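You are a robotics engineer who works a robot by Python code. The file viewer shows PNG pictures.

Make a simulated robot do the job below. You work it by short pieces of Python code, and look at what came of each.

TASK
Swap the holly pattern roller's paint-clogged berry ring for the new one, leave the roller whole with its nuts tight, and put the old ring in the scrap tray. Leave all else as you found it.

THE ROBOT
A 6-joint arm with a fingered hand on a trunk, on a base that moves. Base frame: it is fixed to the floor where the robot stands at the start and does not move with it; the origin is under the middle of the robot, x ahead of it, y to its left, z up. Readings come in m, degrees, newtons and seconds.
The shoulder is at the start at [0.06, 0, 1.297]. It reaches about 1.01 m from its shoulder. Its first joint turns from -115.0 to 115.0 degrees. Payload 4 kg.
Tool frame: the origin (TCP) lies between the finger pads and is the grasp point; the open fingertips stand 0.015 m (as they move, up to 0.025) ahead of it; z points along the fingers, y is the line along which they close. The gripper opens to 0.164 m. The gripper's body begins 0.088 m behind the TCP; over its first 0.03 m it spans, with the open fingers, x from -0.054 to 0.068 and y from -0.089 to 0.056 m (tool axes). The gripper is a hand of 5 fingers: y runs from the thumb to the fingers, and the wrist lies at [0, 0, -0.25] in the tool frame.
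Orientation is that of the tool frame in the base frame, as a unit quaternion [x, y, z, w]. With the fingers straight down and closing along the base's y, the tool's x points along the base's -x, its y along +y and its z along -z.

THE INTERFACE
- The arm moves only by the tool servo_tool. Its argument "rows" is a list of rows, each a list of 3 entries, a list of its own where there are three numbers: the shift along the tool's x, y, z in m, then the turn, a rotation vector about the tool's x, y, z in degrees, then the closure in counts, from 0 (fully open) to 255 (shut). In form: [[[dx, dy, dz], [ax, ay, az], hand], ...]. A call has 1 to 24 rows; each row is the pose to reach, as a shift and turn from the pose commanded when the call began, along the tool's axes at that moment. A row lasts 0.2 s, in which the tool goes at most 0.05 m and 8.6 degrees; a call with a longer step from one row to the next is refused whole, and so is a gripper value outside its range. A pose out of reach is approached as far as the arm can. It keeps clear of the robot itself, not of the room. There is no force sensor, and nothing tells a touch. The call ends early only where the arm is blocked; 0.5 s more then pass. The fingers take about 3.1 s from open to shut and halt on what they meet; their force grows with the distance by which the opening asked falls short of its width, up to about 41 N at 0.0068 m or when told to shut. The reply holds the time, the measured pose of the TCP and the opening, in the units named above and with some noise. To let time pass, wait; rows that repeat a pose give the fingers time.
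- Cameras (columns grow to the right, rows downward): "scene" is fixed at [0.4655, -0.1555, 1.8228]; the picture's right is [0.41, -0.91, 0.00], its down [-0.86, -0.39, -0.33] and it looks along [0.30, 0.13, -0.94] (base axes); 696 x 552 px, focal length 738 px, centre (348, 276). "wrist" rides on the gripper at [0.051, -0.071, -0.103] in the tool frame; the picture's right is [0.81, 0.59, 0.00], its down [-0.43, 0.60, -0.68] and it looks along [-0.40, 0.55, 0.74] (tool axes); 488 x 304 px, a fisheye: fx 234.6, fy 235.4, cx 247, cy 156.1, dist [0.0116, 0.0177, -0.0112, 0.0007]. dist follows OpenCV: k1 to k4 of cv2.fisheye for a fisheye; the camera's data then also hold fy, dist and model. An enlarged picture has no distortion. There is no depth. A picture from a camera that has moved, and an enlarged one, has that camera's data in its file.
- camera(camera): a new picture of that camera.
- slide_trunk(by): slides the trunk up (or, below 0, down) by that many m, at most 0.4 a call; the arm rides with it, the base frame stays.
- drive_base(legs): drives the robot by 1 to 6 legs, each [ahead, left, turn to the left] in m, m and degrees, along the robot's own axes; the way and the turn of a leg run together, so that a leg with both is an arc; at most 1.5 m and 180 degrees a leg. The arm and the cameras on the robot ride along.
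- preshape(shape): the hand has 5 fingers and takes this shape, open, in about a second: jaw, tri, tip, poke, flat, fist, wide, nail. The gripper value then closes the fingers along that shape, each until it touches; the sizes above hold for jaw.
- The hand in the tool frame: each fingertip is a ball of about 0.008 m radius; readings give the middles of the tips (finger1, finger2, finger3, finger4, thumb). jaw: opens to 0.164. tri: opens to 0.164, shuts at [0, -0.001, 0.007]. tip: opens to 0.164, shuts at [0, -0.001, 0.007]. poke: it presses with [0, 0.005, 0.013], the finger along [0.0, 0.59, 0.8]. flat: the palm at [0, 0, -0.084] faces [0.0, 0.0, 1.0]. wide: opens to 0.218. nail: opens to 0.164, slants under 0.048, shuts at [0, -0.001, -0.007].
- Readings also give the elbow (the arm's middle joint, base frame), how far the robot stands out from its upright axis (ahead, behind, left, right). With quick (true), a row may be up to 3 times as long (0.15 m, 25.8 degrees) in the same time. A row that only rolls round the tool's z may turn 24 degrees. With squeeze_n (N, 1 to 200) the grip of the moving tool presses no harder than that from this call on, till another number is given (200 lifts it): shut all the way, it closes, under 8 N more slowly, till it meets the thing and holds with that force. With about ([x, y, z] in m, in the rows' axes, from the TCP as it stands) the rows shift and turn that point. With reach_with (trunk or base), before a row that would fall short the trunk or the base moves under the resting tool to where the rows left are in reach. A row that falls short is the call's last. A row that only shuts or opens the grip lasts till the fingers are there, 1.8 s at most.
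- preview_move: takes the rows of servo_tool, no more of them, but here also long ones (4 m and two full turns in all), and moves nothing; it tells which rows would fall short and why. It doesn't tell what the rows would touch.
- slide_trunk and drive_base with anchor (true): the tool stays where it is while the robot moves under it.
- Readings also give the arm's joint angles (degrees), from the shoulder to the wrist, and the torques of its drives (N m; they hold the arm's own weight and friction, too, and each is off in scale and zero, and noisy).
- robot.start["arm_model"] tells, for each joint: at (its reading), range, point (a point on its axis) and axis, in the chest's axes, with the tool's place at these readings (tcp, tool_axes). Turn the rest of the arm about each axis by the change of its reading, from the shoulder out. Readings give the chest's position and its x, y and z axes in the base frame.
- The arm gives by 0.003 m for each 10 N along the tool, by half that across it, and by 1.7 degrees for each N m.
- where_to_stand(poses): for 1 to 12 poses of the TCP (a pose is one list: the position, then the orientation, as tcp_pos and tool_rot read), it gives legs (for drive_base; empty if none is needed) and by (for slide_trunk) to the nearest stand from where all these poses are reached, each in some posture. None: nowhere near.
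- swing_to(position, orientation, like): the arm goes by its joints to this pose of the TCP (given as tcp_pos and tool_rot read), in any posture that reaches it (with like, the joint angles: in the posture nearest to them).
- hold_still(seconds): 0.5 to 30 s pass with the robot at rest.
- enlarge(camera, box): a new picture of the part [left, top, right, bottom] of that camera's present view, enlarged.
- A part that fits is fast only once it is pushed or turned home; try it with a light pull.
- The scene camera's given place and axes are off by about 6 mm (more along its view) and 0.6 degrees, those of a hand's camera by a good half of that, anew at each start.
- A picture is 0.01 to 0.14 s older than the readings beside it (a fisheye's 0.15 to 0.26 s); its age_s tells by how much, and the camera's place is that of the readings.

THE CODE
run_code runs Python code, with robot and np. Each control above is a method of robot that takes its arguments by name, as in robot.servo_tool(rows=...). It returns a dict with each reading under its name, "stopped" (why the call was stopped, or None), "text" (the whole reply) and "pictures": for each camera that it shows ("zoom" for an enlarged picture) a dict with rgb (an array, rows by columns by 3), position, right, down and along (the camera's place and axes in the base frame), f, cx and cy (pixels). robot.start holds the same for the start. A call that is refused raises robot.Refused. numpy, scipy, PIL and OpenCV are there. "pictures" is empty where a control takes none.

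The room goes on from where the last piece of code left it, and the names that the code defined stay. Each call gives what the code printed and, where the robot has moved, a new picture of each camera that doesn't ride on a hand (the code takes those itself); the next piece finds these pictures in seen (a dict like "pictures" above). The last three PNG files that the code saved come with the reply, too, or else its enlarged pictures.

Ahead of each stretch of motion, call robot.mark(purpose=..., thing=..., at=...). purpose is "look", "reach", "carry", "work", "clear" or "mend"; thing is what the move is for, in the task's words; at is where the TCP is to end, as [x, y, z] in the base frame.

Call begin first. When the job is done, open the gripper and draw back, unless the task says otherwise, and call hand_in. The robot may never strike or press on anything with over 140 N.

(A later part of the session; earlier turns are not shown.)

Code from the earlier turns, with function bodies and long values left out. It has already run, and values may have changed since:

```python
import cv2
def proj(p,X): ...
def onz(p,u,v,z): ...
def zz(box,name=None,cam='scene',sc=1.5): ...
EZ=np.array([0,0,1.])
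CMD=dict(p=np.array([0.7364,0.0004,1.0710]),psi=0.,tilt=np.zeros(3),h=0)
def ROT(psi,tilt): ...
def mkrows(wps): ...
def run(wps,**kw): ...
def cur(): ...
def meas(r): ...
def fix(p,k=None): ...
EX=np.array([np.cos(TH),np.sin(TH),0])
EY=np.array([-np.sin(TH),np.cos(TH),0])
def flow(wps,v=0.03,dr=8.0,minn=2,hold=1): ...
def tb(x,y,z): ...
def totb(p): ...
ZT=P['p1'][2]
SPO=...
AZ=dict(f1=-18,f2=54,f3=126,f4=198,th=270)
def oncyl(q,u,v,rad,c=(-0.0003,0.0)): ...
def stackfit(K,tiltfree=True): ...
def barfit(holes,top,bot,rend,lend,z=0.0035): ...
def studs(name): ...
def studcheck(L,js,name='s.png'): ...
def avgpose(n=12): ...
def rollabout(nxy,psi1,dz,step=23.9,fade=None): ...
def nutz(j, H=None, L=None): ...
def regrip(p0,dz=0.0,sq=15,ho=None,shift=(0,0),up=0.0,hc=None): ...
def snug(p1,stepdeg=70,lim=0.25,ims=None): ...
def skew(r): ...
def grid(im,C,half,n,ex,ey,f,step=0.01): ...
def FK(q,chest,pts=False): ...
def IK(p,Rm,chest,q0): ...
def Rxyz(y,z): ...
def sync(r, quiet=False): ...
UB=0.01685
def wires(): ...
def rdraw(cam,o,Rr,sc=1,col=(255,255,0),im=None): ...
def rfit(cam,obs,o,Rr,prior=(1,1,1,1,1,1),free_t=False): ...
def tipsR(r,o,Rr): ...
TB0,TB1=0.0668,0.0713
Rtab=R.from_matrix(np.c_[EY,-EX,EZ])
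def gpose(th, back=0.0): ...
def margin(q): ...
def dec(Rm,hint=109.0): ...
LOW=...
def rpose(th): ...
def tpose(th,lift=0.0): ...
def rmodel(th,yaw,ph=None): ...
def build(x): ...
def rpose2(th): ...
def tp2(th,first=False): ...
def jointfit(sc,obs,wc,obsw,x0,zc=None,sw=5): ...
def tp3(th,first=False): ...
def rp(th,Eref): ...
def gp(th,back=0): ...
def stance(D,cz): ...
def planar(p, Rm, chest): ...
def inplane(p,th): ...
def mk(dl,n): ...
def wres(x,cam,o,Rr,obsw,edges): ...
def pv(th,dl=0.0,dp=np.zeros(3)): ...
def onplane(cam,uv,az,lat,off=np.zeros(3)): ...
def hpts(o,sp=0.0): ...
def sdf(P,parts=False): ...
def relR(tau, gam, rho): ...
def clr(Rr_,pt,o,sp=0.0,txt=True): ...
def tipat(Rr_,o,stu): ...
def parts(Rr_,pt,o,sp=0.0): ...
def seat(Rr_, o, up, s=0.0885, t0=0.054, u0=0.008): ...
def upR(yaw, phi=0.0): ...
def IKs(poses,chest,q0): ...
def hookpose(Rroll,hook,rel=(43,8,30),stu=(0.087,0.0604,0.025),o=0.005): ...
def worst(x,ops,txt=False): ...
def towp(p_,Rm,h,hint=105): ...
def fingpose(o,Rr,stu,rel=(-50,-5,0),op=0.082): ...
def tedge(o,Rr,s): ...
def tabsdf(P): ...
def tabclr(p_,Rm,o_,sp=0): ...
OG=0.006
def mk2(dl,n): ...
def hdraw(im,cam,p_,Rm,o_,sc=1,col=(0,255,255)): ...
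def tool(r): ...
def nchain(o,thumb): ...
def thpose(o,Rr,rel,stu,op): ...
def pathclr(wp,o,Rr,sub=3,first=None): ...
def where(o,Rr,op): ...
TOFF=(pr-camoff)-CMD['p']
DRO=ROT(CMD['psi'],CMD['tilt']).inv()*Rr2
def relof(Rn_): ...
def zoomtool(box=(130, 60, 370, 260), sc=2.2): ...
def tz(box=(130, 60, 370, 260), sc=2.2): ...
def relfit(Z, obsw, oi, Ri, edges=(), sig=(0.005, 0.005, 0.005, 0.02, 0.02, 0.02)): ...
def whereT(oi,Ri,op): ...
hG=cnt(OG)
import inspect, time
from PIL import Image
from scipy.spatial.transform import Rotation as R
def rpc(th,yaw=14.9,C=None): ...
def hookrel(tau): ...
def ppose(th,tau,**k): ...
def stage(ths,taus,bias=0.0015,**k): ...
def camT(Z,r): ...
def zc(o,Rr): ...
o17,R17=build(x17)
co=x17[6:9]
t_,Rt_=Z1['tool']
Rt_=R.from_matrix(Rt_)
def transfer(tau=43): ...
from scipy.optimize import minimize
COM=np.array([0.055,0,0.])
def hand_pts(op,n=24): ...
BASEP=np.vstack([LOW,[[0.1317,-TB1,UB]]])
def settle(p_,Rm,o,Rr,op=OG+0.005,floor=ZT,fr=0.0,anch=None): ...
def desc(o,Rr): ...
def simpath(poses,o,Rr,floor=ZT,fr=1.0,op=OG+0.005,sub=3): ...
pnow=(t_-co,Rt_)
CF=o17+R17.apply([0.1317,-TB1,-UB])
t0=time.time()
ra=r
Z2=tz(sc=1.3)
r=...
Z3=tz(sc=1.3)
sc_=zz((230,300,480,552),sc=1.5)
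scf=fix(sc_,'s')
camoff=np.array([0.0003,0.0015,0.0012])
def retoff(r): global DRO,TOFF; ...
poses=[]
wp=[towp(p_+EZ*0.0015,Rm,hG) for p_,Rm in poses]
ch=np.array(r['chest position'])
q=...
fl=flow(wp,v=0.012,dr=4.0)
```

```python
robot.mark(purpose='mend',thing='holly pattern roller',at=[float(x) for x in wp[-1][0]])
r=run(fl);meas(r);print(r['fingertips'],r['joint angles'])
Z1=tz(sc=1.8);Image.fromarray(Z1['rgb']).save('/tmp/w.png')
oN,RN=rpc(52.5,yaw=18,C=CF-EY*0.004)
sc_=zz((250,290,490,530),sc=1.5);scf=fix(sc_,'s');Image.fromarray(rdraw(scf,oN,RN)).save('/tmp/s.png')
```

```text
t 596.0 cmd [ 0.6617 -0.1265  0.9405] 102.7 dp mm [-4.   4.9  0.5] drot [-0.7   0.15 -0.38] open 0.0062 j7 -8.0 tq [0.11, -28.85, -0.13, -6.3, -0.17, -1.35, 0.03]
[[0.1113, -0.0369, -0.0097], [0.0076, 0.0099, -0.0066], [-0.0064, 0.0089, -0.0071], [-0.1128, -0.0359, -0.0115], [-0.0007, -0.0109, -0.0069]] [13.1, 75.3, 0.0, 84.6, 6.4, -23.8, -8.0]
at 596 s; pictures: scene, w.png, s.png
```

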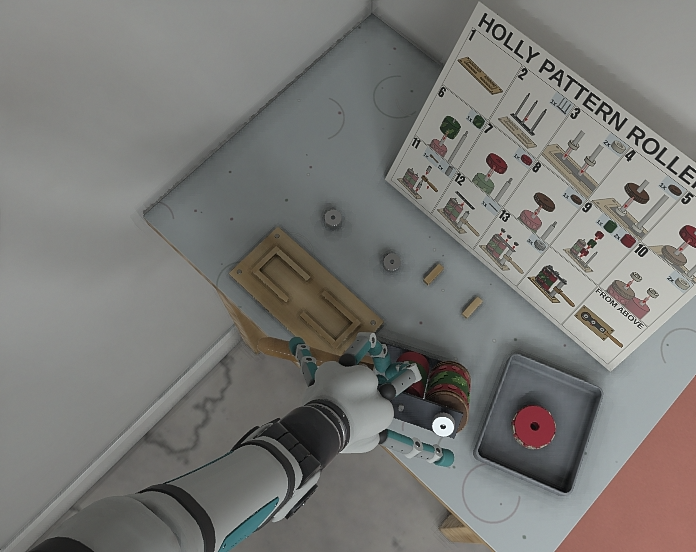

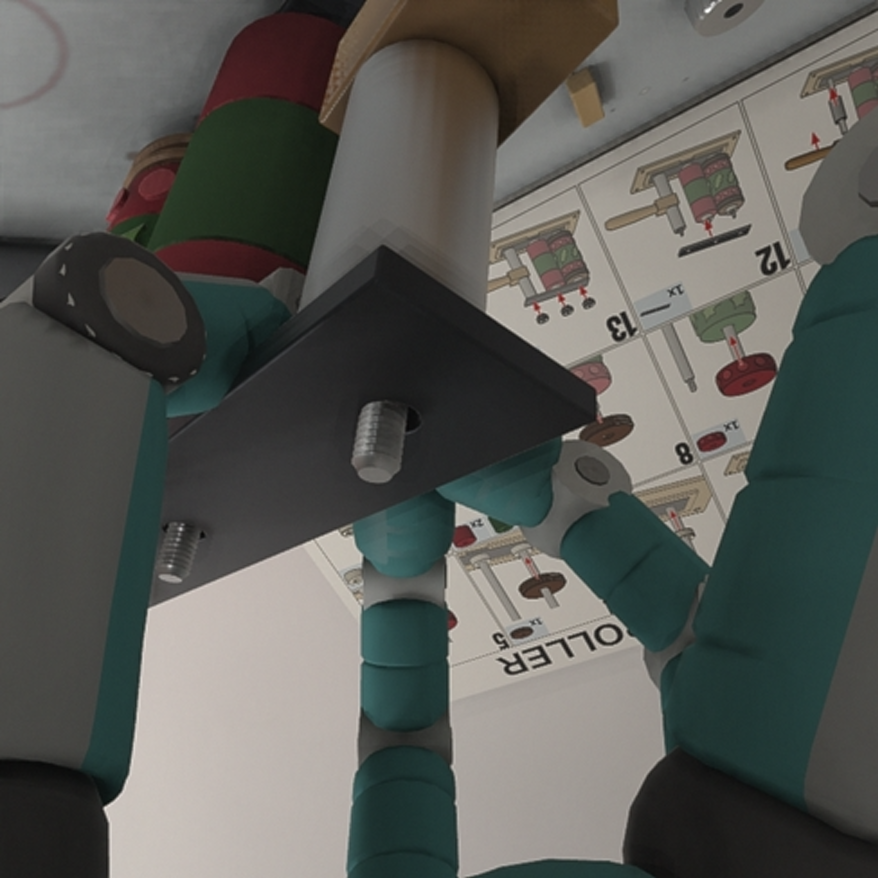

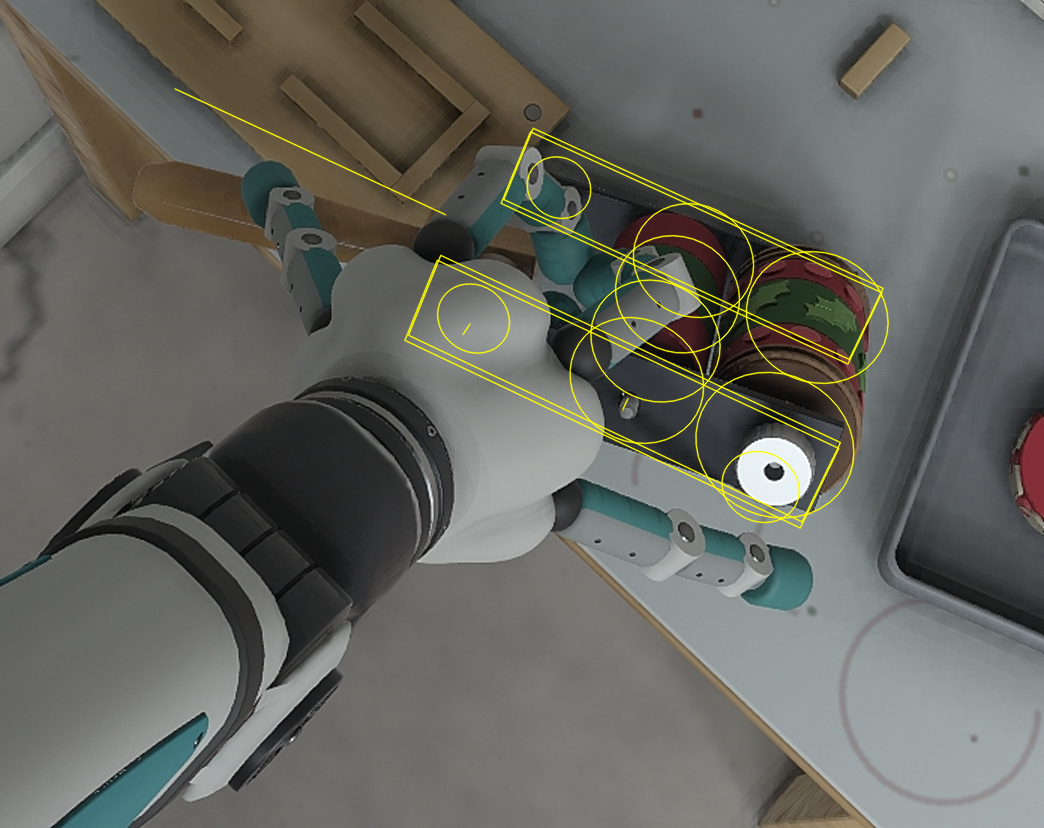

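```python
obsS=[((0,0.0879,0),(773,471)),((0.0524,0.0802,0),(628,410)),((-0.019,0.0713,UB),(843,422)),((-0.019,0.0713,-UB),(809,508))]
obs1=[((0.1317,0.0713,-UB),(377,272)),((0.1317,0.0668,-UB),(384,244)),((0.1317,0.0713,UB),(596,420)),((0.1317,0.0668,UB),(596,390)),((0.1127,0.0802,0),(377,468)),((0.0524,0.0802,0),(172,575))]
def zc(o,Rr):
    z=(Rr.apply(LOW)+o)[:,2];return [(z[62]-ZT)/0.002,(z[:61].min()-ZT)/0.0007]
x18=jointfit(scf,obsS,camT(Z1,r),obs1,np.r_[totb(oN)[:2],np.radians([55,22,0]),oN[2],0,0.002,0.001],zc=zc,sw=4)
o18,R18=build(x18);co=x18[6:9]
t_,Rt_=Z1['tool'];Rt_=R.from_matrix(Rt_)
oi=Rt_.inv().apply(o18+co-t_);Ri=Rt_.inv()*R18
whereT(oi,Ri,OG+0.005)
print('far',totb(o18+R18.apply([0.1317,-TB1,-UB])),'near',totb(o18+R18.apply([-0.019,-TB1,-UB])))
im=rdraw(scf,o18,R18)
for an in (0,-5,-10,-15,-20):
    a=np.radians(an);uv=proj(scf,o18+R18.apply([0.1127+0.145*np.cos(a),0,0.145*np.sin(a)]))[0];cv2.circle(im,(int(uv[0]),int(uv[1])),4,(0,255,255),-1)
Image.fromarray(im).save('/tmp/s.png')
Zw=tz((60,0,440,260),sc=2.0);Image.fromarray(rdraw(Zw,oi,Ri)).save('/tmp/w.png')
```

```text
cost 4.2 [ 0.0191 -0.2951] th,yaw,ph [53.65 25.82 -1.31] z 0.886 cam off [-0.4  0.4  1.5]
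rel [ 8.6 13.3 14.6] {'f1': [195.9, 22.2, 12.3], 'f2': [89.3, 52.7, 36.2], 'f3': [73.3, 57.0, 32.4], 'f4': [-13.7, 78.4, -37.2], 'th': [87.1, 51.0, 5.3]}
f1 han 2.4 | f2 top 14.4 | f3 ink 6.1 | f4 nut0 7.5 | th top -1.8 tube 0.8 ink 2.6
far [-0.0104 -0.1627  0.8203] near [ 0.0528 -0.2995  0.8183]
at 596 s; pictures: s.png, w.png
```

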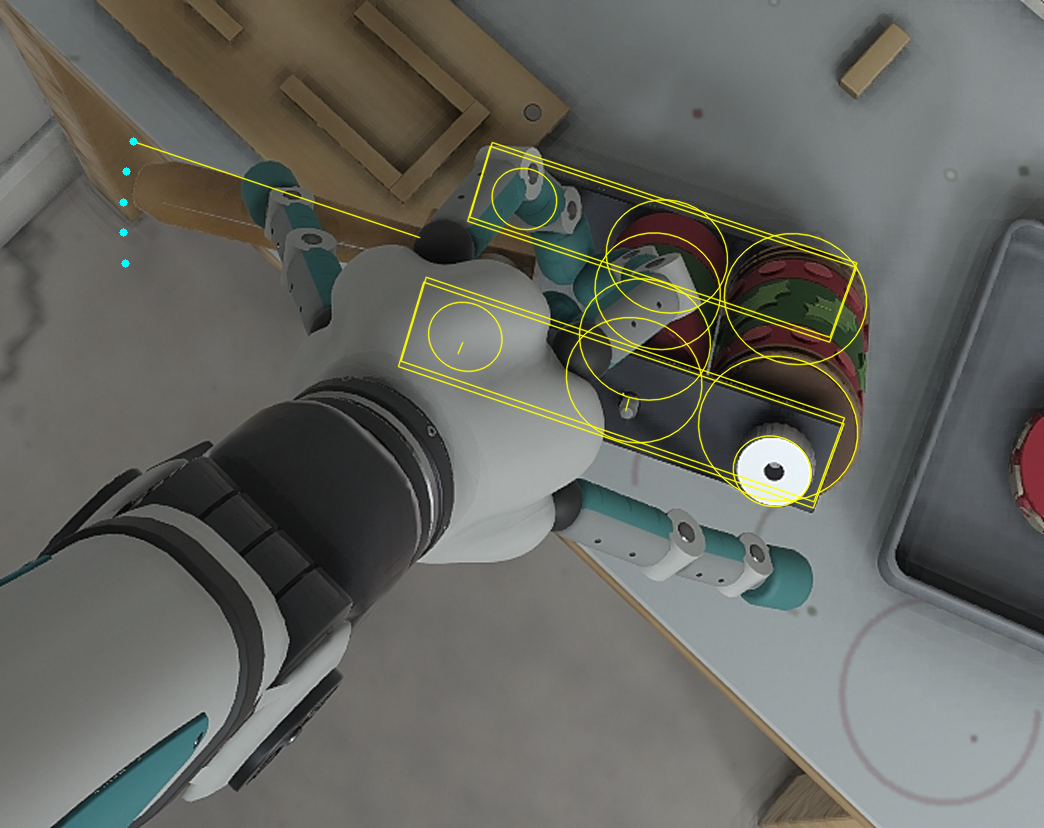

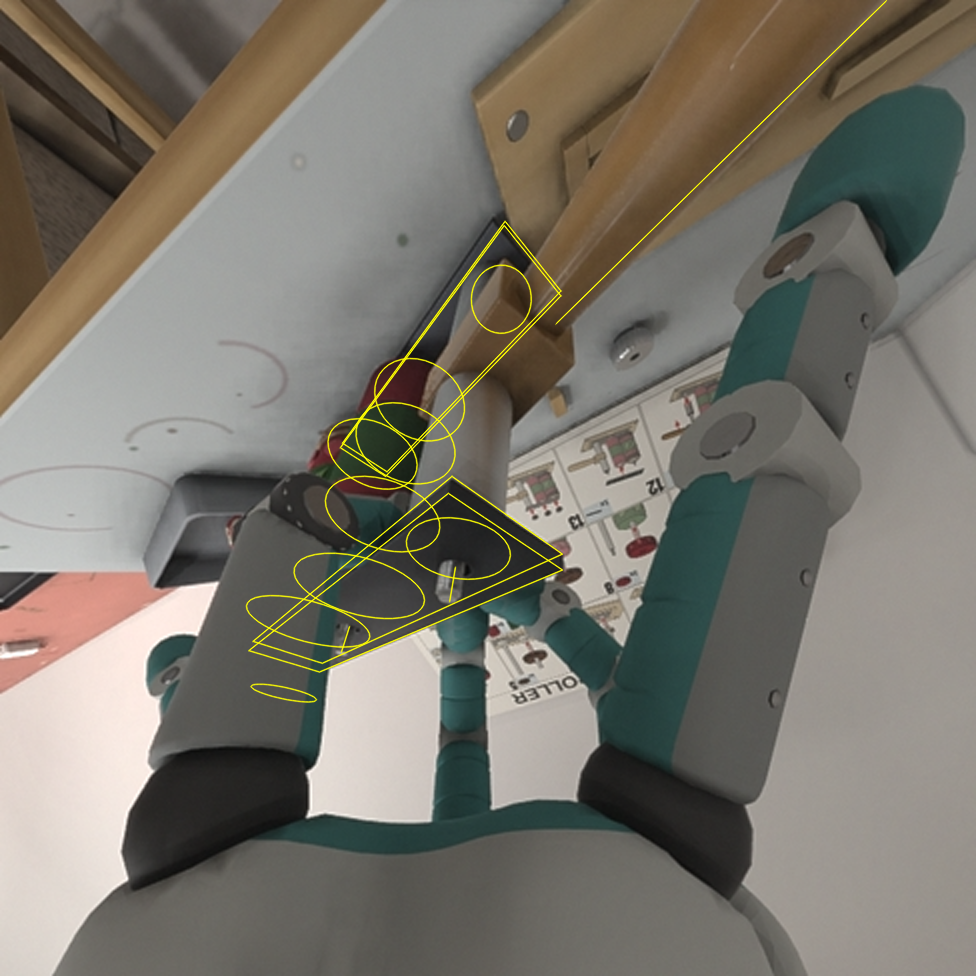

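```python
p=zz((400,470,520,552),'/tmp/s.png',sc=1.2);pf=fix(p,'s');print(p['rgb'].shape)
full=fix(robot.camera(camera='scene')['pictures']['scene'],'s')
for uv in ((438,527),(447,514),(452,541),(262,347),(256,353)):
    X=onz(full,uv[0],uv[1],0.0);print(uv,X.round(3),totb(X).round(3))
print(r['stands out'])
```

```text
(662, 835, 3)
(438, 527) [ 0.571 -0.34   0.   ] [-0.035 -0.458  0.   ]
(447, 514) [ 0.606 -0.349  0.   ] [ 0.001 -0.455  0.   ]
(452, 541) [ 0.555 -0.381  0.   ] [-0.036 -0.502  0.   ]
(262, 347) [0.787 0.228 0.   ] [-0.016  0.149  0.   ]
(256, 353) [0.767 0.235 0.   ] [-0.038  0.149  0.   ]
[0.77, 0.324, 0.308, 0.308]
at 596 s; pictures: s.png
```

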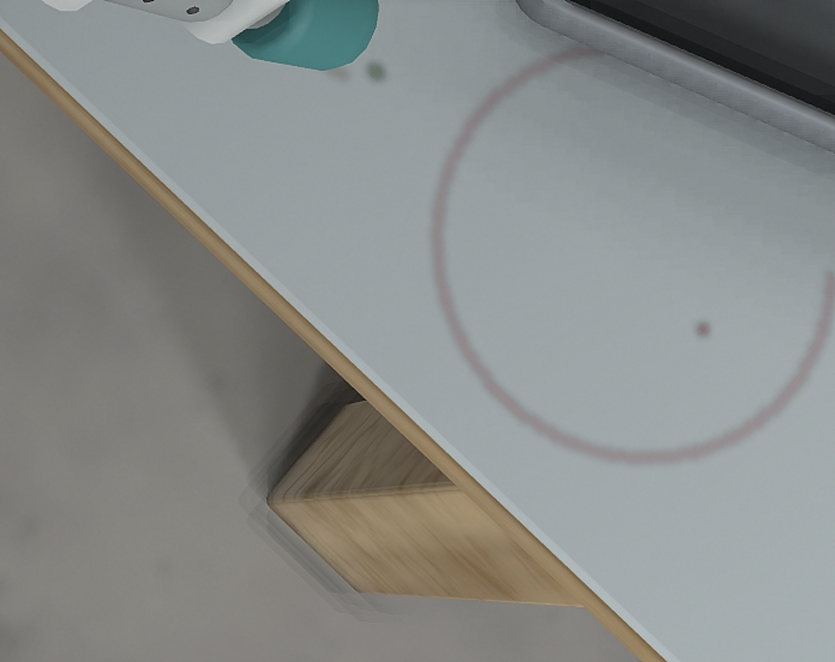

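```python
ra=r
r=robot.drive_base(legs=[[0.2965,-0.062,0.4]],anchor=True);sync(r);print((np.array(r['tcp_pos'])-ra['tcp_pos'])*1000,r['opening'],r['fingertips'],r['chest axes'])
Z1=tz(sc=1.8);Image.fromarray(Z1['rgb']).save('/tmp/w.png')
sc_=zz((250,290,490,530),sc=1.5);scf=fix(sc_,'s');Image.fromarray(rdraw(scf,o18,R18)).save('/tmp/s.png')
```

```text
None t 602.7 tcp [0.6603, -0.123, 0.9417] drot [-0.61  0.1  -0.5 ] base [0.2179, -0.0147, 0.4] chest [0.2189, -0.0135, 1.4364] [15.5, 72.0, 0.0, 131.1, 1.4, -67.0, -4.1]
[ 2.6 -1.4  0.7] 0.0059 [[0.1113, -0.0369, -0.0097], [0.0076, 0.0099, -0.0066], [-0.0064, 0.0089, -0.0071], [-0.1128, -0.0359, -0.0115], [-0.0007, -0.0109, -0.0069]] [[1.0, 0.0041, -0.0014], [-0.0041, 1.0, -0.0005], [0.0014, 0.0005, 1.0]]
at 603 s; pictures: scene, w.png, s.png
```

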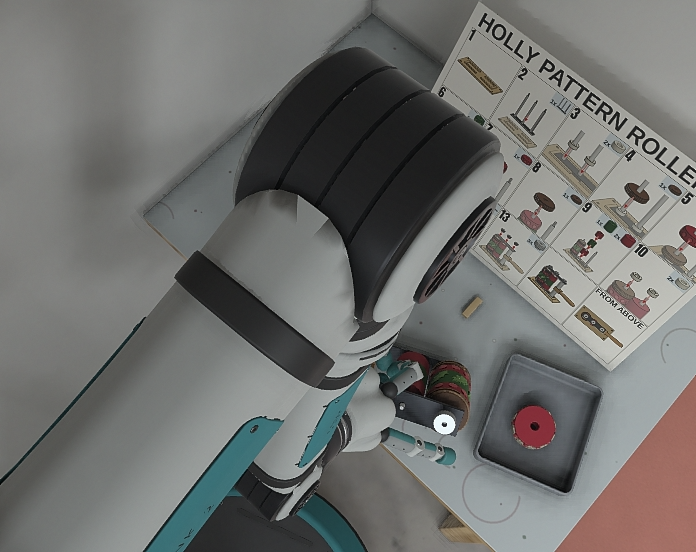

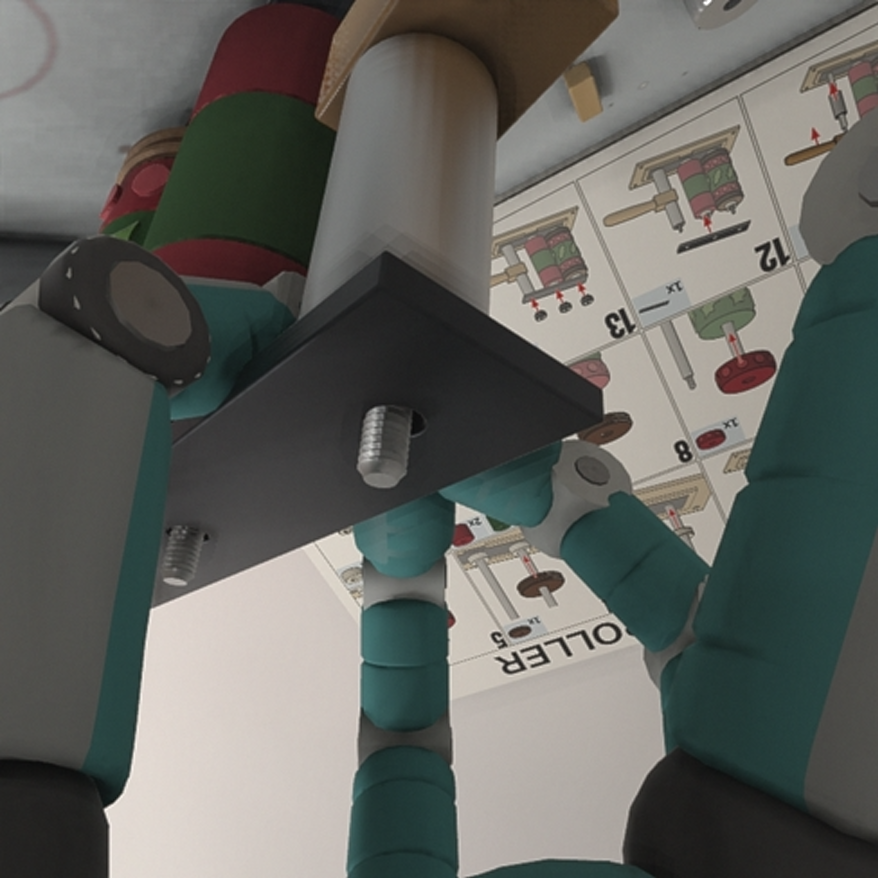

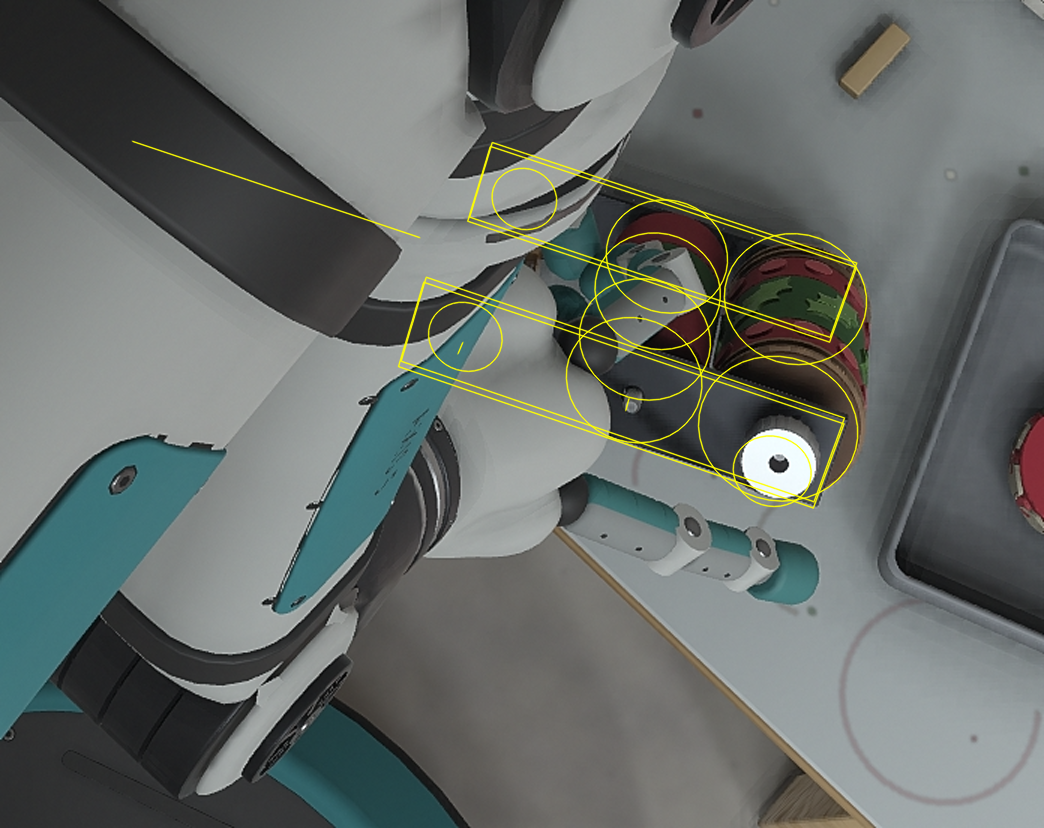

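```python
retoff(r);chn=np.array(r['chest position'])
ZP=0.825;ZL=0.830
BOXES=[((-0.05,-0.164,0.80),(0.05,0.046,ZP)),((-0.0225,0.018,0.81),(0.0225,0.023,ZL)),((-0.0225,-0.1384,0.81),(0.0225,-0.1334,ZL))]
for sx in (-1,1):
    for y0,y1 in ((-0.04,0.023),(-0.1384,-0.075)):
        BOXES.append(((min(sx*0.0175,sx*0.0225),y0,0.81),(max(sx*0.0175,sx*0.0225),y1,ZL)))
T0=tb(0,0,0)
def envd(Pw):
    Q=np.c_[(Pw-T0)@EX,(Pw-T0)@EY,Pw[:,2]];out=[Q[:,2]-ZT]
    for lo,hi in BOXES:
        q=np.maximum(np.array(lo)-Q,Q-np.array(hi));out.append(np.linalg.norm(np.maximum(q,0),axis=1)+np.minimum(q.max(1),0))
    return np.array(out)
cs=[(-0.019,-TB1,-UB),(0.1317,-TB1,-UB),(0.1317,-TB1,UB),(-0.019,-TB1,UB)]
EDG=np.vstack([np.linspace(cs[i],cs[(i+1)%4],70) for i in range(4)]+[LOW[:60]]+[np.repeat(LOW[:1],10,0)])
def settle2(p_,Rm,o,Rr,op,prevN,mu=0.2,muh=0.0,hprev=None):
    H=hand_pts(op);Q=np.vstack([Rm.apply(q)+p_ for q,_ in H.values()]);rad=np.concatenate([r_ for _,r_ in H.values()]);n=len(Q)//15
    c0=o+Rr.apply(COM)
    def pose(x):
        Rq=R.from_rotvec(x[3:]/70)*Rr;return c0+x[:3]/1000-Rq.apply(COM),Rq
    def gaps(x):
        oo,Rq=pose(x);D=sdf(Rq.inv().apply(Q-oo),True)
        return np.array([((d-rad)*1000).reshape(15,n) for d in D.values()]),envd(Rq.apply(EDG)+oo).reshape(-1,10,35)*1000,list(D),oo,Rq
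    def E(x):
        G,B,_,oo,Rq=gaps(x);e=9*x[2]+15*np.sum(np.minimum(G.min(2),0)**2)+15*np.sum(np.minimum(B.min(2),0)**2)+0.001*np.sum(x**2)
        for pl,pw,N in prevN: e+=mu*N*np.sqrt((((Rq.apply(pl)+oo-pw)*1000)**2).sum()+0.02)
        for pl,pt,N in hprev or []: e+=muh*N*np.sqrt((((Rq.apply(pl)+oo-Rm.apply(pt)-p_)*1000)**2).sum()+0.02)
        return e
    so=minimize(E,np.zeros(6),method='BFGS',options=dict(eps=1e-3,gtol=1e-2,maxiter=120));G,B,ks,oo,Rq=gaps(so.x);fn=list(H)
    g=G.min(2);con=['%s%d-%s %.1f'%(fn[j//3],j%3,ks[i],-30*g[i,j]) for i,j in zip(*np.where(g<-0.003))]
    g5=g.reshape(len(ks),5,3).min(2);near=['%s-%s %.1f'%(fn[j],ks[i],g5[i,j]) for i,j in zip(*np.where((g5>0)&(g5<4)))]
    hN=[]
    for i,j in zip(*np.where(g<0)):
        X=Q[j*n+G[i,j].argmin()];hN.append((Rq.inv().apply(X-oo),Rm.inv().apply(X-p_),-30*g[i,j]))
    b=B.min(2);N_=[];ec={}
    for i,j in zip(*np.where(b<0)):
        pl=EDG[j*35+B[i,j].argmin()];N_.append((pl,Rq.apply(pl)+oo,-30*b[i,j]));k=(int(i),int(round(pl[0]*100)),int(round(pl[2]*100)));ec[k]=round(ec.get(k,0)-30*float(b[i,j]),1)
    return oo,Rq,con,near,N_,ec,hN
def simpath2(poses,o,Rr,op=OG+0.006,sub=4,mu=0.2,muh=0.0,quiet=False):
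    prev=poses[0];N_=[];hN=[];last=prev;res=[]
    for p_,Rm in poses:
        for k in range(1,sub+1):
            pp=prev[0]+(p_-prev[0])*k/sub;RR_=R.from_rotvec((Rm*prev[1].inv()).as_rotvec()*k/sub)*prev[1]
            if not N_ and hN:
                dR=RR_*last[1].inv();o=pp+dR.apply(o-last[0]);Rr=dR*Rr
            last=(pp,RR_)
            o,Rr,con,near,N_,ec,hN=settle2(pp,RR_,o,Rr,op,N_,mu,muh,hN)
        prev=(p_,Rm);res.append((o,Rr))
        Rn_=Rr.inv()*Rm;th_=Rn_.apply(hand_pts(op)['th'][0][0])+Rr.inv().apply(p_-o)
        if not quiet: print(desc(o,Rr),'rel',relof(Rn_).round(0),'th',(th_*1000).round(0),'far',totb(o+Rr.apply([0.1317,-TB1,0])).round(4),'near',totb(o+Rr.apply([-0.019,-TB1,0])).round(4),'\n      ',con,near,ec)
    return res
pr,Rr2=tool(r);pnow=(pr-camoff,Rr2)
o19=pnow[0]+Rr2.apply(oi);R19=Rr2*Ri
CN=o18+R18.apply([-0.019,-TB1,-UB])
def npose(th,tau,phi,yaw=26,C=None,dz=0.0):
    # roller on the near corner of its pivot edge
    Rr=R.from_rotvec(EZ*np.radians(yaw))*R.from_rotvec(EX*np.radians(phi))*R.from_rotvec(EY*np.radians(th))*Rtab
    o=(CN if C is None else C)-Rr.apply([-0.019,-TB1,-UB]);o[2]+=ZT-(Rr.apply(LOW)+o)[:,2].min()+dz
    rel,stu=hookrel(tau);return thpose(o,Rr,rel,stu,OG)
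ST3=[(63,16,0.5,0,0),(71,24,1,0,0),(78,31,2,0,0),(84,37,3,0,0),(89,42,6,0.003,0),(90,43,14,0.008,0),(90,43,22,0.014,0),(90,43,29,0.02,0.002),(90,43,30,0.022,0.02)]
poses=[npose(th,tau,phi,C=CN+EY*d-EX*d*0.8,dz=dz+0.002) for th,tau,phi,d,dz in ST3]
t0=time.time()
for muh in (0.0,0.6): print(muh);res=simpath2([pnow]+poses,o19,R19,muh=muh)
print(time.time()-t0)
for q,c in IKs(poses,chn,r['joint angles']): print(q,c)
```

```text
TOFF [-1.7  2.  -0. ] DRO [-0.61  0.1  -0.5 ]
0.0
yaw 22.2 phi 0.1 th 55.0 rel [ 9. 12. 12.] th [91. 56.  0.] far [ 0.0127 -0.162   0.8281] near [ 0.0696 -0.3016  0.828 ] 
       ['th0-top 1.4', 'th1-top 2.4'] ['th-tube 0.1'] {(0, -2, -2): 4.0, (1, 13, -1): 2.4}
yaw 22.0 phi 0.7 th 61.5 rel [14.  5.  8.] th [91. 58.  2.] far [ 0.0082 -0.1615  0.8283] near [ 0.0646 -0.3012  0.8264] 
       ['th0-tube 0.8', 'th0-top 2.5', 'th1-top 2.2'] ['f4-top 1.1', 'f4-nut0 1.3'] {(0, -2, -2): 2.8, (1, 13, -1): 2.2}
yaw 24.7 phi 1.9 th 70.5 rel [24. 11. 12.] th [88. 54. 13.] far [-0.0057 -0.1585  0.829 ] near [ 0.0573 -0.2954  0.8239] 
       ['th1-top 1.7'] ['th-tube 1.1', 'f4-top 0.3', 'f4-nut0 0.9'] {(0, -2, -2): 4.4, (1, 13, -1): 9.2}
yaw 24.6 phi 1.6 th 80.8 rel [34. 16. 15.] th [87. 58. 17.] far [-0.0066 -0.1612  0.8255] near [ 0.056  -0.2982  0.8213] 
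       [] ['th-tube 0.1', 'th-top 0.1'] {(1, 13, -1): 10.9}
yaw 22.7 phi 2.8 th 89.0 rel [42. 16. 22.] th [86. 61. 24.] far [-0.012  -0.1606  0.8261] near [ 0.0461 -0.2994  0.8187] 
       ['th1-tube 0.7', 'th0-top 4.1', 'th1-top 2.8', 'th2-top 0.5'] ['f4-nut0 2.0'] {(0, -2, -2): 2.6}
yaw 16.3 phi 5.4 th 90.2 rel [42.  8. 28.] th [91. 62. 25.] far [ 0.0031 -0.1543  0.8325] near [ 0.0453 -0.2983  0.8184] 
       ['th1-tube 0.6', 'th0-top 2.1', 'th1-top 4.2', 'f10-han 0.1'] [] {(0, -2, 2): 3.0}
yaw 16.9 phi 12.7 th 91.8 rel [42.  8. 29.] th [91. 62. 26.] far [ 0.0021 -0.1527  0.8521] near [ 0.0448 -0.2934  0.8189] 
       ['th1-tube 2.0', 'th0-top 3.2', 'th1-top 4.0', 'f10-han 0.3'] [] {(0, -2, 2): 2.0}
yaw 18.0 phi 20.4 th 91.6 rel [41.  9. 29.] th [91. 61. 24.] far [ 0.0026 -0.1519  0.8713] near [ 0.0462 -0.2862  0.8188] 
       ['th1-tube 3.1', 'th0-top 4.1', 'th1-top 3.6', 'f10-han 0.5'] [] {(0, -2, 2): 1.4}
yaw 21.3 phi 29.8 th 88.9 rel [39. 11. 32.] th [90. 60. 23.] far [ 0.0035 -0.1475  0.8936] near [ 0.0509 -0.2694  0.8187] 
       ['th1-tube 4.7', 'th0-top 5.5', 'th1-top 2.6', 'f10-han 0.7'] [] {(0, -2, -2): 0.2}
yaw 22.0 phi 31.9 th 88.4 rel [39. 12. 33.] th [90. 60. 22.] far [ 0.0021 -0.145   0.9159] near [ 0.0499 -0.2636  0.8362] 
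       ['th1-tube 5.1', 'th0-top 5.4', 'th1-top 2.8', 'f10-han 0.7'] [] {}
0.6
yaw 21.0 phi 0.9 th 53.8 rel [ 8. 10. 13.] th [91. 56.  0.] far [ 0.0154 -0.1612  0.8306] near [ 0.0695 -0.3019  0.8283] 
       ['th0-top 1.8', 'th1-top 2.2'] ['th-tube 0.1'] {(0, -2, -2): 3.8, (1, 13, -1): 1.8}
yaw 22.9 phi 0.0 th 63.0 rel [16.  7.  8.] th [91. 58.  1.] far [ 0.0055 -0.163   0.826 ] near [ 0.0642 -0.3019  0.826 ] 
       ['th0-top 2.4'] ['th-tube 0.0'] {(0, -2, -2): 2.4, (0, 6, -2): 1.2, (0, 13, -2): 1.2, (1, 13, 0): 0.8}
yaw 19.0 phi 2.0 th 70.4 rel [23.  6. 10.] th [91. 57.  4.] far [ 0.0109 -0.1592  0.8292] near [ 0.06   -0.3016  0.824 ] 
       ['th0-tube 3.1', 'f40-top 1.2'] ['th-top 1.8', 'f4-nut0 2.1'] {(0, -2, -2): 2.6, (1, 13, -1): 15.0}
yaw 18.3 phi 1.5 th 82.0 rel [34. 10. 14.] th [91. 59.  3.] far [ 0.0098 -0.1601  0.8264] near [ 0.0571 -0.3031  0.8223] 
       ['th0-tube 2.7', 'th0-top 5.1', 'f10-han 1.5'] [] {(1, 13, -1): 6.0}
yaw 23.1 phi 4.2 th 92.2 rel [46. 18. 22.] th [91. 59.  3.] far [ 0.0013 -0.1573  0.8301] near [ 0.0603 -0.2955  0.819 ] 
       ['th0-top 8.7', 'f10-han 0.6'] ['th-tube 0.0'] {(0, -2, 2): 2.4}
yaw 27.4 phi 6.5 th 95.7 rel [50. 22. 27.] th [91. 59.  3.] far [ 0.0031 -0.156   0.8372] near [ 0.072  -0.2889  0.82  ] 
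       ['th0-tube 0.4', 'th0-top 7.7', 'f10-han 0.7'] [] {(0, -2, 2): 2.0}
yaw 29.9 phi 14.2 th 93.1 rel [47. 23. 29.] th [91. 59.  3.] far [ 0.006  -0.153   0.8561] near [ 0.0789 -0.2796  0.8193] 
       ['th0-tube 2.9', 'th0-top 7.5', 'f10-han 0.6'] [] {(0, -2, 2): 1.4}
yaw 31.6 phi 22.3 th 90.0 rel [45. 23. 30.] th [91. 59.  3.] far [ 0.0068 -0.1505  0.8757] near [ 0.0798 -0.2693  0.8184] 
       ['th0-tube 3.8', 'th0-top 7.4', 'f10-han 0.4'] [] {(0, -2, -2): 0.1, (0, -2, 2): 0.2, (0, -2, 0): 0.1}
yaw 32.6 phi 30.3 th 88.9 rel [46. 24. 31.] th [91. 59.  3.] far [ 0.0043 -0.1503  0.8956] near [ 0.0743 -0.2599  0.8196] 
       ['th0-tube 4.4', 'th0-top 8.0', 'f10-han 0.3'] [] {}
yaw 32.7 phi 31.3 th 88.7 rel [46. 24. 31.] th [91. 59.  3.] far [ 0.0033 -0.1494  0.9159] near [ 0.0728 -0.2578  0.8376] 
       ['th0-tube 4.7', 'th0-top 7.9', 'f10-han 0.3'] [] {}
22.65265941619873
[ 18.8  69.4   0.  131.4  -6.7 -63.3  -9.4] 0.0
[ 13.5  67.2   0.  130.2   1.5 -60.   -7.9] 0.0
[  7.   65.8   0.  127.6  14.4 -56.  -11.1] 0.0
[  1.9  66.1   0.  123.9  26.3 -54.1 -20.4] 0.0
[  0.9  65.8   0.  122.   29.6 -52.7 -27.4] 0.0
[  7.3  61.6   0.  123.7  18.9 -46.6 -22.9] 0.0
[ 14.2  58.2   0.  124.3   5.2 -40.  -14.3] 0.0
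[ 20.   56.1   0.  123.6  -9.2 -34.6  -3.6] 0.0
[ 20.6  52.8   0.  125.3 -11.7 -32.7  -1.4] 0.0
at 603 s; pictures: none, as the robot has not moved
```

```python
HA=np.radians(-8.5)
_sdf0=globals().get('_sdf0',sdf)
def sdf(P,parts=False):
    D=_sdf0(P,True);c,s_=np.cos(HA),np.sin(HA);a=P[:,0]-0.1127;s=0.1127+a*c+P[:,2]*s_;u=-a*s_+P[:,2]*c;t=P[:,1]
    D['han']=np.sqrt(np.maximum(np.maximum(.15-s,s-.245),0)**2+t*t+u*u)-.0135
    return D if parts else np.min(list(D.values()),0)
for tau in (10,20,28,35,43):
    rel,stu=hookrel(tau);Rn_=relR(*rel)
    for dt in (0,-0.004):
        pt=tipat(Rn_,OG,np.array(stu)+[0,dt,0]);print(tau,dt,{f:((Rn_.apply(q[0])+pt)*1000).round(0).tolist() for f,(q,rad) in hpts(OG).items() if f in('f1','f4')},clr(Rn_,pt,OG+0.004))
ST3=[(63,16,0.0,0,0.001),(71,24,0.5,0,0.001),(78,31,1,0,0),(84,37,1,0,0),(91,43,1,0.0,0),(92,43,6,0.002,0),(91,43,14,0.008,0),(90,43,22,0.014,0),(90,43,29,0.02,0.003),(90,43,30,0.022,0.02)]
poses=[npose(th,tau,phi,C=CN+EY*d-EX*d*0.8,dz=dz) for th,tau,phi,d,dz in ST3]
for muh in (0.0,0.6): print(muh);res=simpath2([pnow]+poses,o19,R19,muh=muh,mu=0.3)
```

```text
10 0 {'f1': [199.0, 36.0, -5.0], 'f4': [-18.0, 71.0, -35.0]} f1 han 14.3 | f2 top 4.5 | f3 top 1.2 | f4 nut0 7.1 | th top 0.4 tube 2.1 ink 3.2
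10 -0.004 {'f1': [199.0, 32.0, -5.0], 'f4': [-18.0, 67.0, -35.0]} f1 han 10.4 | f2 top 7.3 | f3 ink 2.9 | f4 nut0 6.7 | th tube 2.1 ink 3.2 top 4.4
20 0 {'f1': [198.0, 33.0, 4.0], 'f4': [-18.0, 71.0, -34.0]} f1 han 13.4 | f2 top 5.1 | f3 top 2.1 | f4 top 7.9 | th top 1.0 tube 1.4 ink 3.2
20 -0.004 {'f1': [198.0, 29.0, 4.0], 'f4': [-18.0, 67.0, -34.0]} f1 han 9.9 | f2 top 6.4 | f3 top 2.7 | f4 pat 7.1 | th tube 1.4 ink 3.2 top 4.8
28 0 {'f1': [196.0, 25.0, 22.0], 'f4': [-13.0, 75.0, -38.0]} f1 han 18.9 | f2 top 10.6 | f3 top 6.1 | f4 top 11.8 | th tube -0.7 top 1.0 ink 4.3
28 -0.004 {'f1': [196.0, 21.0, 22.0], 'f4': [-13.0, 71.0, -38.0]} f1 han 16.6 | f2 top 10.9 | f3 top 6.1 | f4 pat 10.6 | th tube -0.7 ink 4.3 top 4.6
35 0 {'f1': [189.0, 8.0, 33.0], 'f4': [-9.0, 88.0, -31.0]} f1 han 21.1 | f2 top 18.5 | f3 top 13.9 | f4 nut0 6.9 | th tube -2.1 top 0.8 ink 5.8
35 -0.004 {'f1': [189.0, 4.0, 33.0], 'f4': [-9.0, 84.0, -31.0]} f1 han 19.5 | f2 top 18.5 | f3 top 13.7 | f4 nut0 6.4 | th tube -2.1 top 4.7 ink 5.8
43 0 {'f1': [179.0, -6.0, 36.0], 'f4': [-6.0, 105.0, -20.0]} f1 han 16.0 | f2 top 22.7 | f3 top 19.8 | f4 nut0 8.8 | th tube -1.3 top 0.3 ink 4.0
43 -0.004 {'f1': [179.0, -10.0, 36.0], 'f4': [-6.0, 101.0, -20.0]} f1 han 14.9 | f2 top 22.7 | f3 top 18.9 | f4 nut0 5.2 | th tube -1.3 top 3.3 ink 4.0
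0.0
yaw 20.4 phi 1.4 th 53.1 rel [ 8.  9. 13.] th [91. 56.  0.] far [ 0.0169 -0.1606  0.8321] near [ 0.0695 -0.3018  0.8284] 
       ['th0-top 1.2', 'th1-top 2.2'] [] {(0, -2, -2): 3.8, (1, 13, -1): 2.0}
yaw 18.6 phi 1.5 th 60.8 rel [13.  2.  8.] th [92. 58. -4.] far [ 0.0173 -0.1604  0.8305] near [ 0.0653 -0.3031  0.8266] 
       ['th0-tube 4.1', 'f40-top 1.0', 'th0-top 0.5'] ['f2-top 1.6', 'f3-top 0.5', 'f4-nut0 1.1'] {(0, -2, -2): 1.2, (1, 13, -1): 10.0}
yaw 15.0 phi 0.5 th 71.9 rel [24.  3.  8.] th [92. 58. -3.] far [ 0.0186 -0.1627  0.8256] near [ 0.0576 -0.3083  0.8243] 
       ['th0-tube 3.9', 'f30-top 0.4', 'f40-top 1.6'] ['f2-top 0.8', 'th-top 0.1', 'f4-nut0 3.5'] {(1, 13, 0): 12.6}
yaw 15.2 phi 0.3 th 79.0 rel [31.  7. 13.] th [91. 54.  3.] far [ 0.0174 -0.1597  0.8273] near [ 0.057  -0.3051  0.8265] 
       ['th0-tube 5.1', 'f40-top 0.2', 'f10-han 1.5'] [] {(1, 13, -1): 13.9}
yaw 21.6 phi 2.5 th 88.8 rel [42. 15. 23.] th [92. 56. -1.] far [ 0.0128 -0.1522  0.8254] near [ 0.0682 -0.2922  0.8187] 
       ['th0-tube 1.7', 'f10-han 1.5'] ['f2-top 0.6', 'f3-top 0.4', 'th-top 2.2'] {(0, -2, -2): 2.8, (1, 13, -2): 5.1, (1, 11, 2): 2.0}
yaw 21.5 phi 2.5 th 89.3 rel [41. 12. 32.] th [92. 55. 18.] far [ 0.0125 -0.1516  0.8252] near [ 0.0676 -0.2917  0.8187] 
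       ['th1-tube 5.2'] ['th-top 3.8', 'f1-han 3.9'] {(1, 13, -2): 4.0, (1, 11, 2): 9.6}
yaw 23.8 phi 4.6 th 90.0 rel [40. 13. 29.] th [87. 60. 23.] far [ 0.0067 -0.1539  0.8305] near [ 0.0674 -0.2913  0.8184] 
       ['th0-top 2.5', 'th1-top 3.4'] ['th-ink 4.0', 'th-tube 1.5'] {(0, -2, -2): 1.8, (0, -2, 2): 0.9, (0, -2, 0): 0.9}
yaw 18.5 phi 11.3 th 87.0 rel [36.  6. 28.] th [92. 59. 20.] far [ 0.0201 -0.1514  0.8487] near [ 0.0669 -0.2916  0.8192] 
       ['th1-tube 2.7', 'th0-top 4.5', 'th1-top 3.5'] ['f1-han 2.0'] {(0, -2, -2): 1.2}
yaw 18.2 phi 18.1 th 86.8 rel [35.  6. 27.] th [92. 59. 19.] far [ 0.0197 -0.1526  0.866 ] near [ 0.0645 -0.2887  0.8193] 
       ['th0-tube 1.4', 'th1-tube 1.5', 'th0-top 4.2', 'th1-top 3.2'] ['f1-han 2.2'] {(0, -2, -2): 1.4}
yaw 16.9 phi 27.2 th 88.3 rel [36.  5. 29.] th [93. 59. 19.] far [ 0.0169 -0.1492  0.8877] near [ 0.0559 -0.2774  0.8188] 
       ['th0-tube 1.5', 'th1-tube 2.9', 'th0-top 4.4', 'th1-top 3.4', 'f10-han 0.2'] [] {(0, -2, -2): 0.6}
yaw 19.5 phi 32.9 th 86.7 rel [36.  8. 34.] th [92. 59. 19.] far [ 0.0127 -0.141   0.9151] near [ 0.0549 -0.2602  0.8331] 
       ['th1-tube 5.4', 'th0-top 5.7', 'th1-top 2.3', 'f10-han 0.8'] [] {}
0.6
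yaw 20.4 phi 1.4 th 53.1 rel [ 8.  9. 13.] th [91. 56.  0.] far [ 0.0169 -0.1606  0.8321] near [ 0.0695 -0.3018  0.8284] 
       ['th0-top 1.2', 'th1-top 2.2'] [] {(0, -2, -2): 3.8, (1, 13, -1): 2.0}
yaw 20.9 phi 0.2 th 60.3 rel [13.  4.  8.] th [92. 57.  1.] far [ 0.0122 -0.1615  0.828 ] near [ 0.0658 -0.3024  0.8275] 
       ['th0-tube 5.1', 'f40-top 2.6', 'th0-top 2.1'] ['f4-nut0 0.2'] {(1, 13, -1): 8.1}
yaw 17.1 phi 0.4 th 71.7 rel [24.  5.  9.] th [92. 57.  1.] far [ 0.0134 -0.1625  0.8255] near [ 0.0578 -0.3065  0.8244] 
       ['th0-tube 5.8'] ['f3-top 3.4', 'f4-top 0.2', 'th-top 1.2', 'f4-nut0 3.1'] {(1, 13, 0): 14.9}
yaw 12.8 phi -0.7 th 83.5 rel [36.  5. 12.] th [92. 55.  0.] far [ 0.0134 -0.1639  0.8243] near [ 0.0469 -0.3108  0.8262] 
       ['th0-tube 4.6', 'f40-top 1.1'] ['f2-top 1.7', 'f3-top 0.6', 'th-top 3.2', 'f1-han 0.9'] {(1, 13, 0): 14.8}
yaw 17.5 phi -1.9 th 90.3 rel [43. 11. 18.] th [92. 54.  2.] far [ 0.0132 -0.1625  0.8249] near [ 0.0584 -0.3062  0.8298] 
       ['th0-tube 6.8', 'f10-han 0.1'] ['f2-top 2.4', 'f3-top 0.4'] {(1, 13, 0): 3.4, (1, 13, 2): 11.6}
yaw 23.9 phi 2.8 th 90.0 rel [42. 15. 32.] th [91. 55. 14.] far [ 0.0127 -0.1509  0.8258] near [ 0.0737 -0.2885  0.8184] 
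       ['th0-tube 0.6'] ['th-top 3.7', 'f1-han 4.0'] {(0, -2, -2): 0.5, (0, -2, 2): 2.2, (0, -2, 0): 0.8, (1, 11, 2): 5.8}
yaw 23.8 phi 4.4 th 88.0 rel [38. 12. 30.] th [86. 60. 21.] far [ 0.0127 -0.1505  0.8305] near [ 0.0735 -0.288   0.819 ] 
       ['th0-top 5.1', 'th1-top 2.7'] ['th-ink 2.7', 'th-tube 3.4'] {(0, -2, -2): 1.2}
yaw 24.0 phi 12.0 th 87.4 rel [38. 13. 29.] th [86. 60. 21.] far [ 0.0094 -0.1484  0.8505] near [ 0.0693 -0.2831  0.8191] 
       ['th0-top 4.5', 'th1-top 3.2'] ['th-ink 3.0', 'th-tube 3.1'] {(0, -2, -2): 1.4}
yaw 24.0 phi 19.3 th 86.8 rel [38. 13. 28.] th [86. 60. 21.] far [ 0.0075 -0.1497  0.869 ] near [ 0.0654 -0.2796  0.8193] 
       ['th0-top 4.4', 'th1-top 3.4'] ['th-ink 3.5', 'th-tube 2.6'] {(0, -2, -2): 1.0}
yaw 22.5 phi 29.3 th 87.3 rel [38. 11. 31.] th [88. 60. 21.] far [ 0.0059 -0.1459  0.8927] near [ 0.0561 -0.2674  0.8191] 
       ['th0-top 4.4', 'th1-top 3.6'] ['th-tube 1.8'] {(0, -2, -2): 0.2}
yaw 17.9 phi 34.5 th 89.0 rel [38.  7. 35.] th [92. 60. 22.] far [ 0.0075 -0.1398  0.9179] near [ 0.0458 -0.258   0.8326] 
       ['th1-tube 3.7', 'th0-top 4.1', 'th1-top 3.5'] ['f1-han 0.5'] {}
at 603 s; pictures: none, as the robot has not moved
```

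```python
sv=R.from_rotvec(EZ*np.radians(26)).apply(EY)
poses=[npose(th,tau,phi,C=CN-sv*0.0015,dz=dz) for th,tau,phi,dz in ((62,15,0.5,0.001),(69,22,1,0.001),(75,28,1.5,0.0005))]
wp=[towp(p_,Rm,hG) for p_,Rm in poses]
for w_ in [cur()]+wp: print(w_)
fl=flow(wp,v=0.012,dr=4.0);pv=robot.preview_move(rows=mkrows(fl))['text'];print(len(fl),pv[:100])
if pv.startswith('every'):
    robot.mark(purpose='mend',thing='holly pattern roller',at=[float(x) for x in wp[-1][0]])
    r=run(fl);meas(r);print(r['fingertips'],r['joint angles'])
    Z1=tz((100,10,380,270),sc=2.0);Image.fromarray(Z1['rgb']).save('/tmp/w.png')
    sc_=zz((290,270,510,490),sc=1.5);scf=fix(sc_,'s');Image.fromarray(scf['rgb']).save('/tmp/s.png')
```

```text
(array([ 0.6617, -0.1265,  0.9405]), 102.71925672733431, array([-12.8669, -41.1768,   0.    ]), np.float64(246.0))
(array([ 0.6685, -0.1237,  0.9473]), np.float64(94.6139814419525), array([ -7.1454, -41.5214,   0.    ]), 246)
(array([ 0.6867, -0.1232,  0.9546]), np.float64(96.27930707931253), array([ -9.7205, -40.9311,   0.    ]), 246)
(array([ 0.7047, -0.1232,  0.9582]), np.float64(99.65836027009303), array([-14.2779, -39.4808,   0.    ]), 246)
8 every row is in reach
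fingertips at the last pose, as now bent (base frame): [[0.692, -0.006, 0.928]
t 604.5 cmd [ 0.7047 -0.1232  0.9582] 99.7 dp mm [ 0.3  3.5 -0.2] drot [-0.81 -0.13 -0.5 ] open 0.0064 j7 -7.7 tq [-0.7, -20.04, -0.21, 0.46, -0.05, -1.15, 0.06]
[[0.1113, -0.0369, -0.0097], [0.0076, 0.0099, -0.0066], [-0.0064, 0.0089, -0.0071], [-0.1128, -0.0359, -0.0115], [-0.0007, -0.0109, -0.0069]] [10.6, 66.2, 0.0, 128.9, 7.4, -57.8, -7.7]
at 605 s; pictures: scene, w.png, s.png
```

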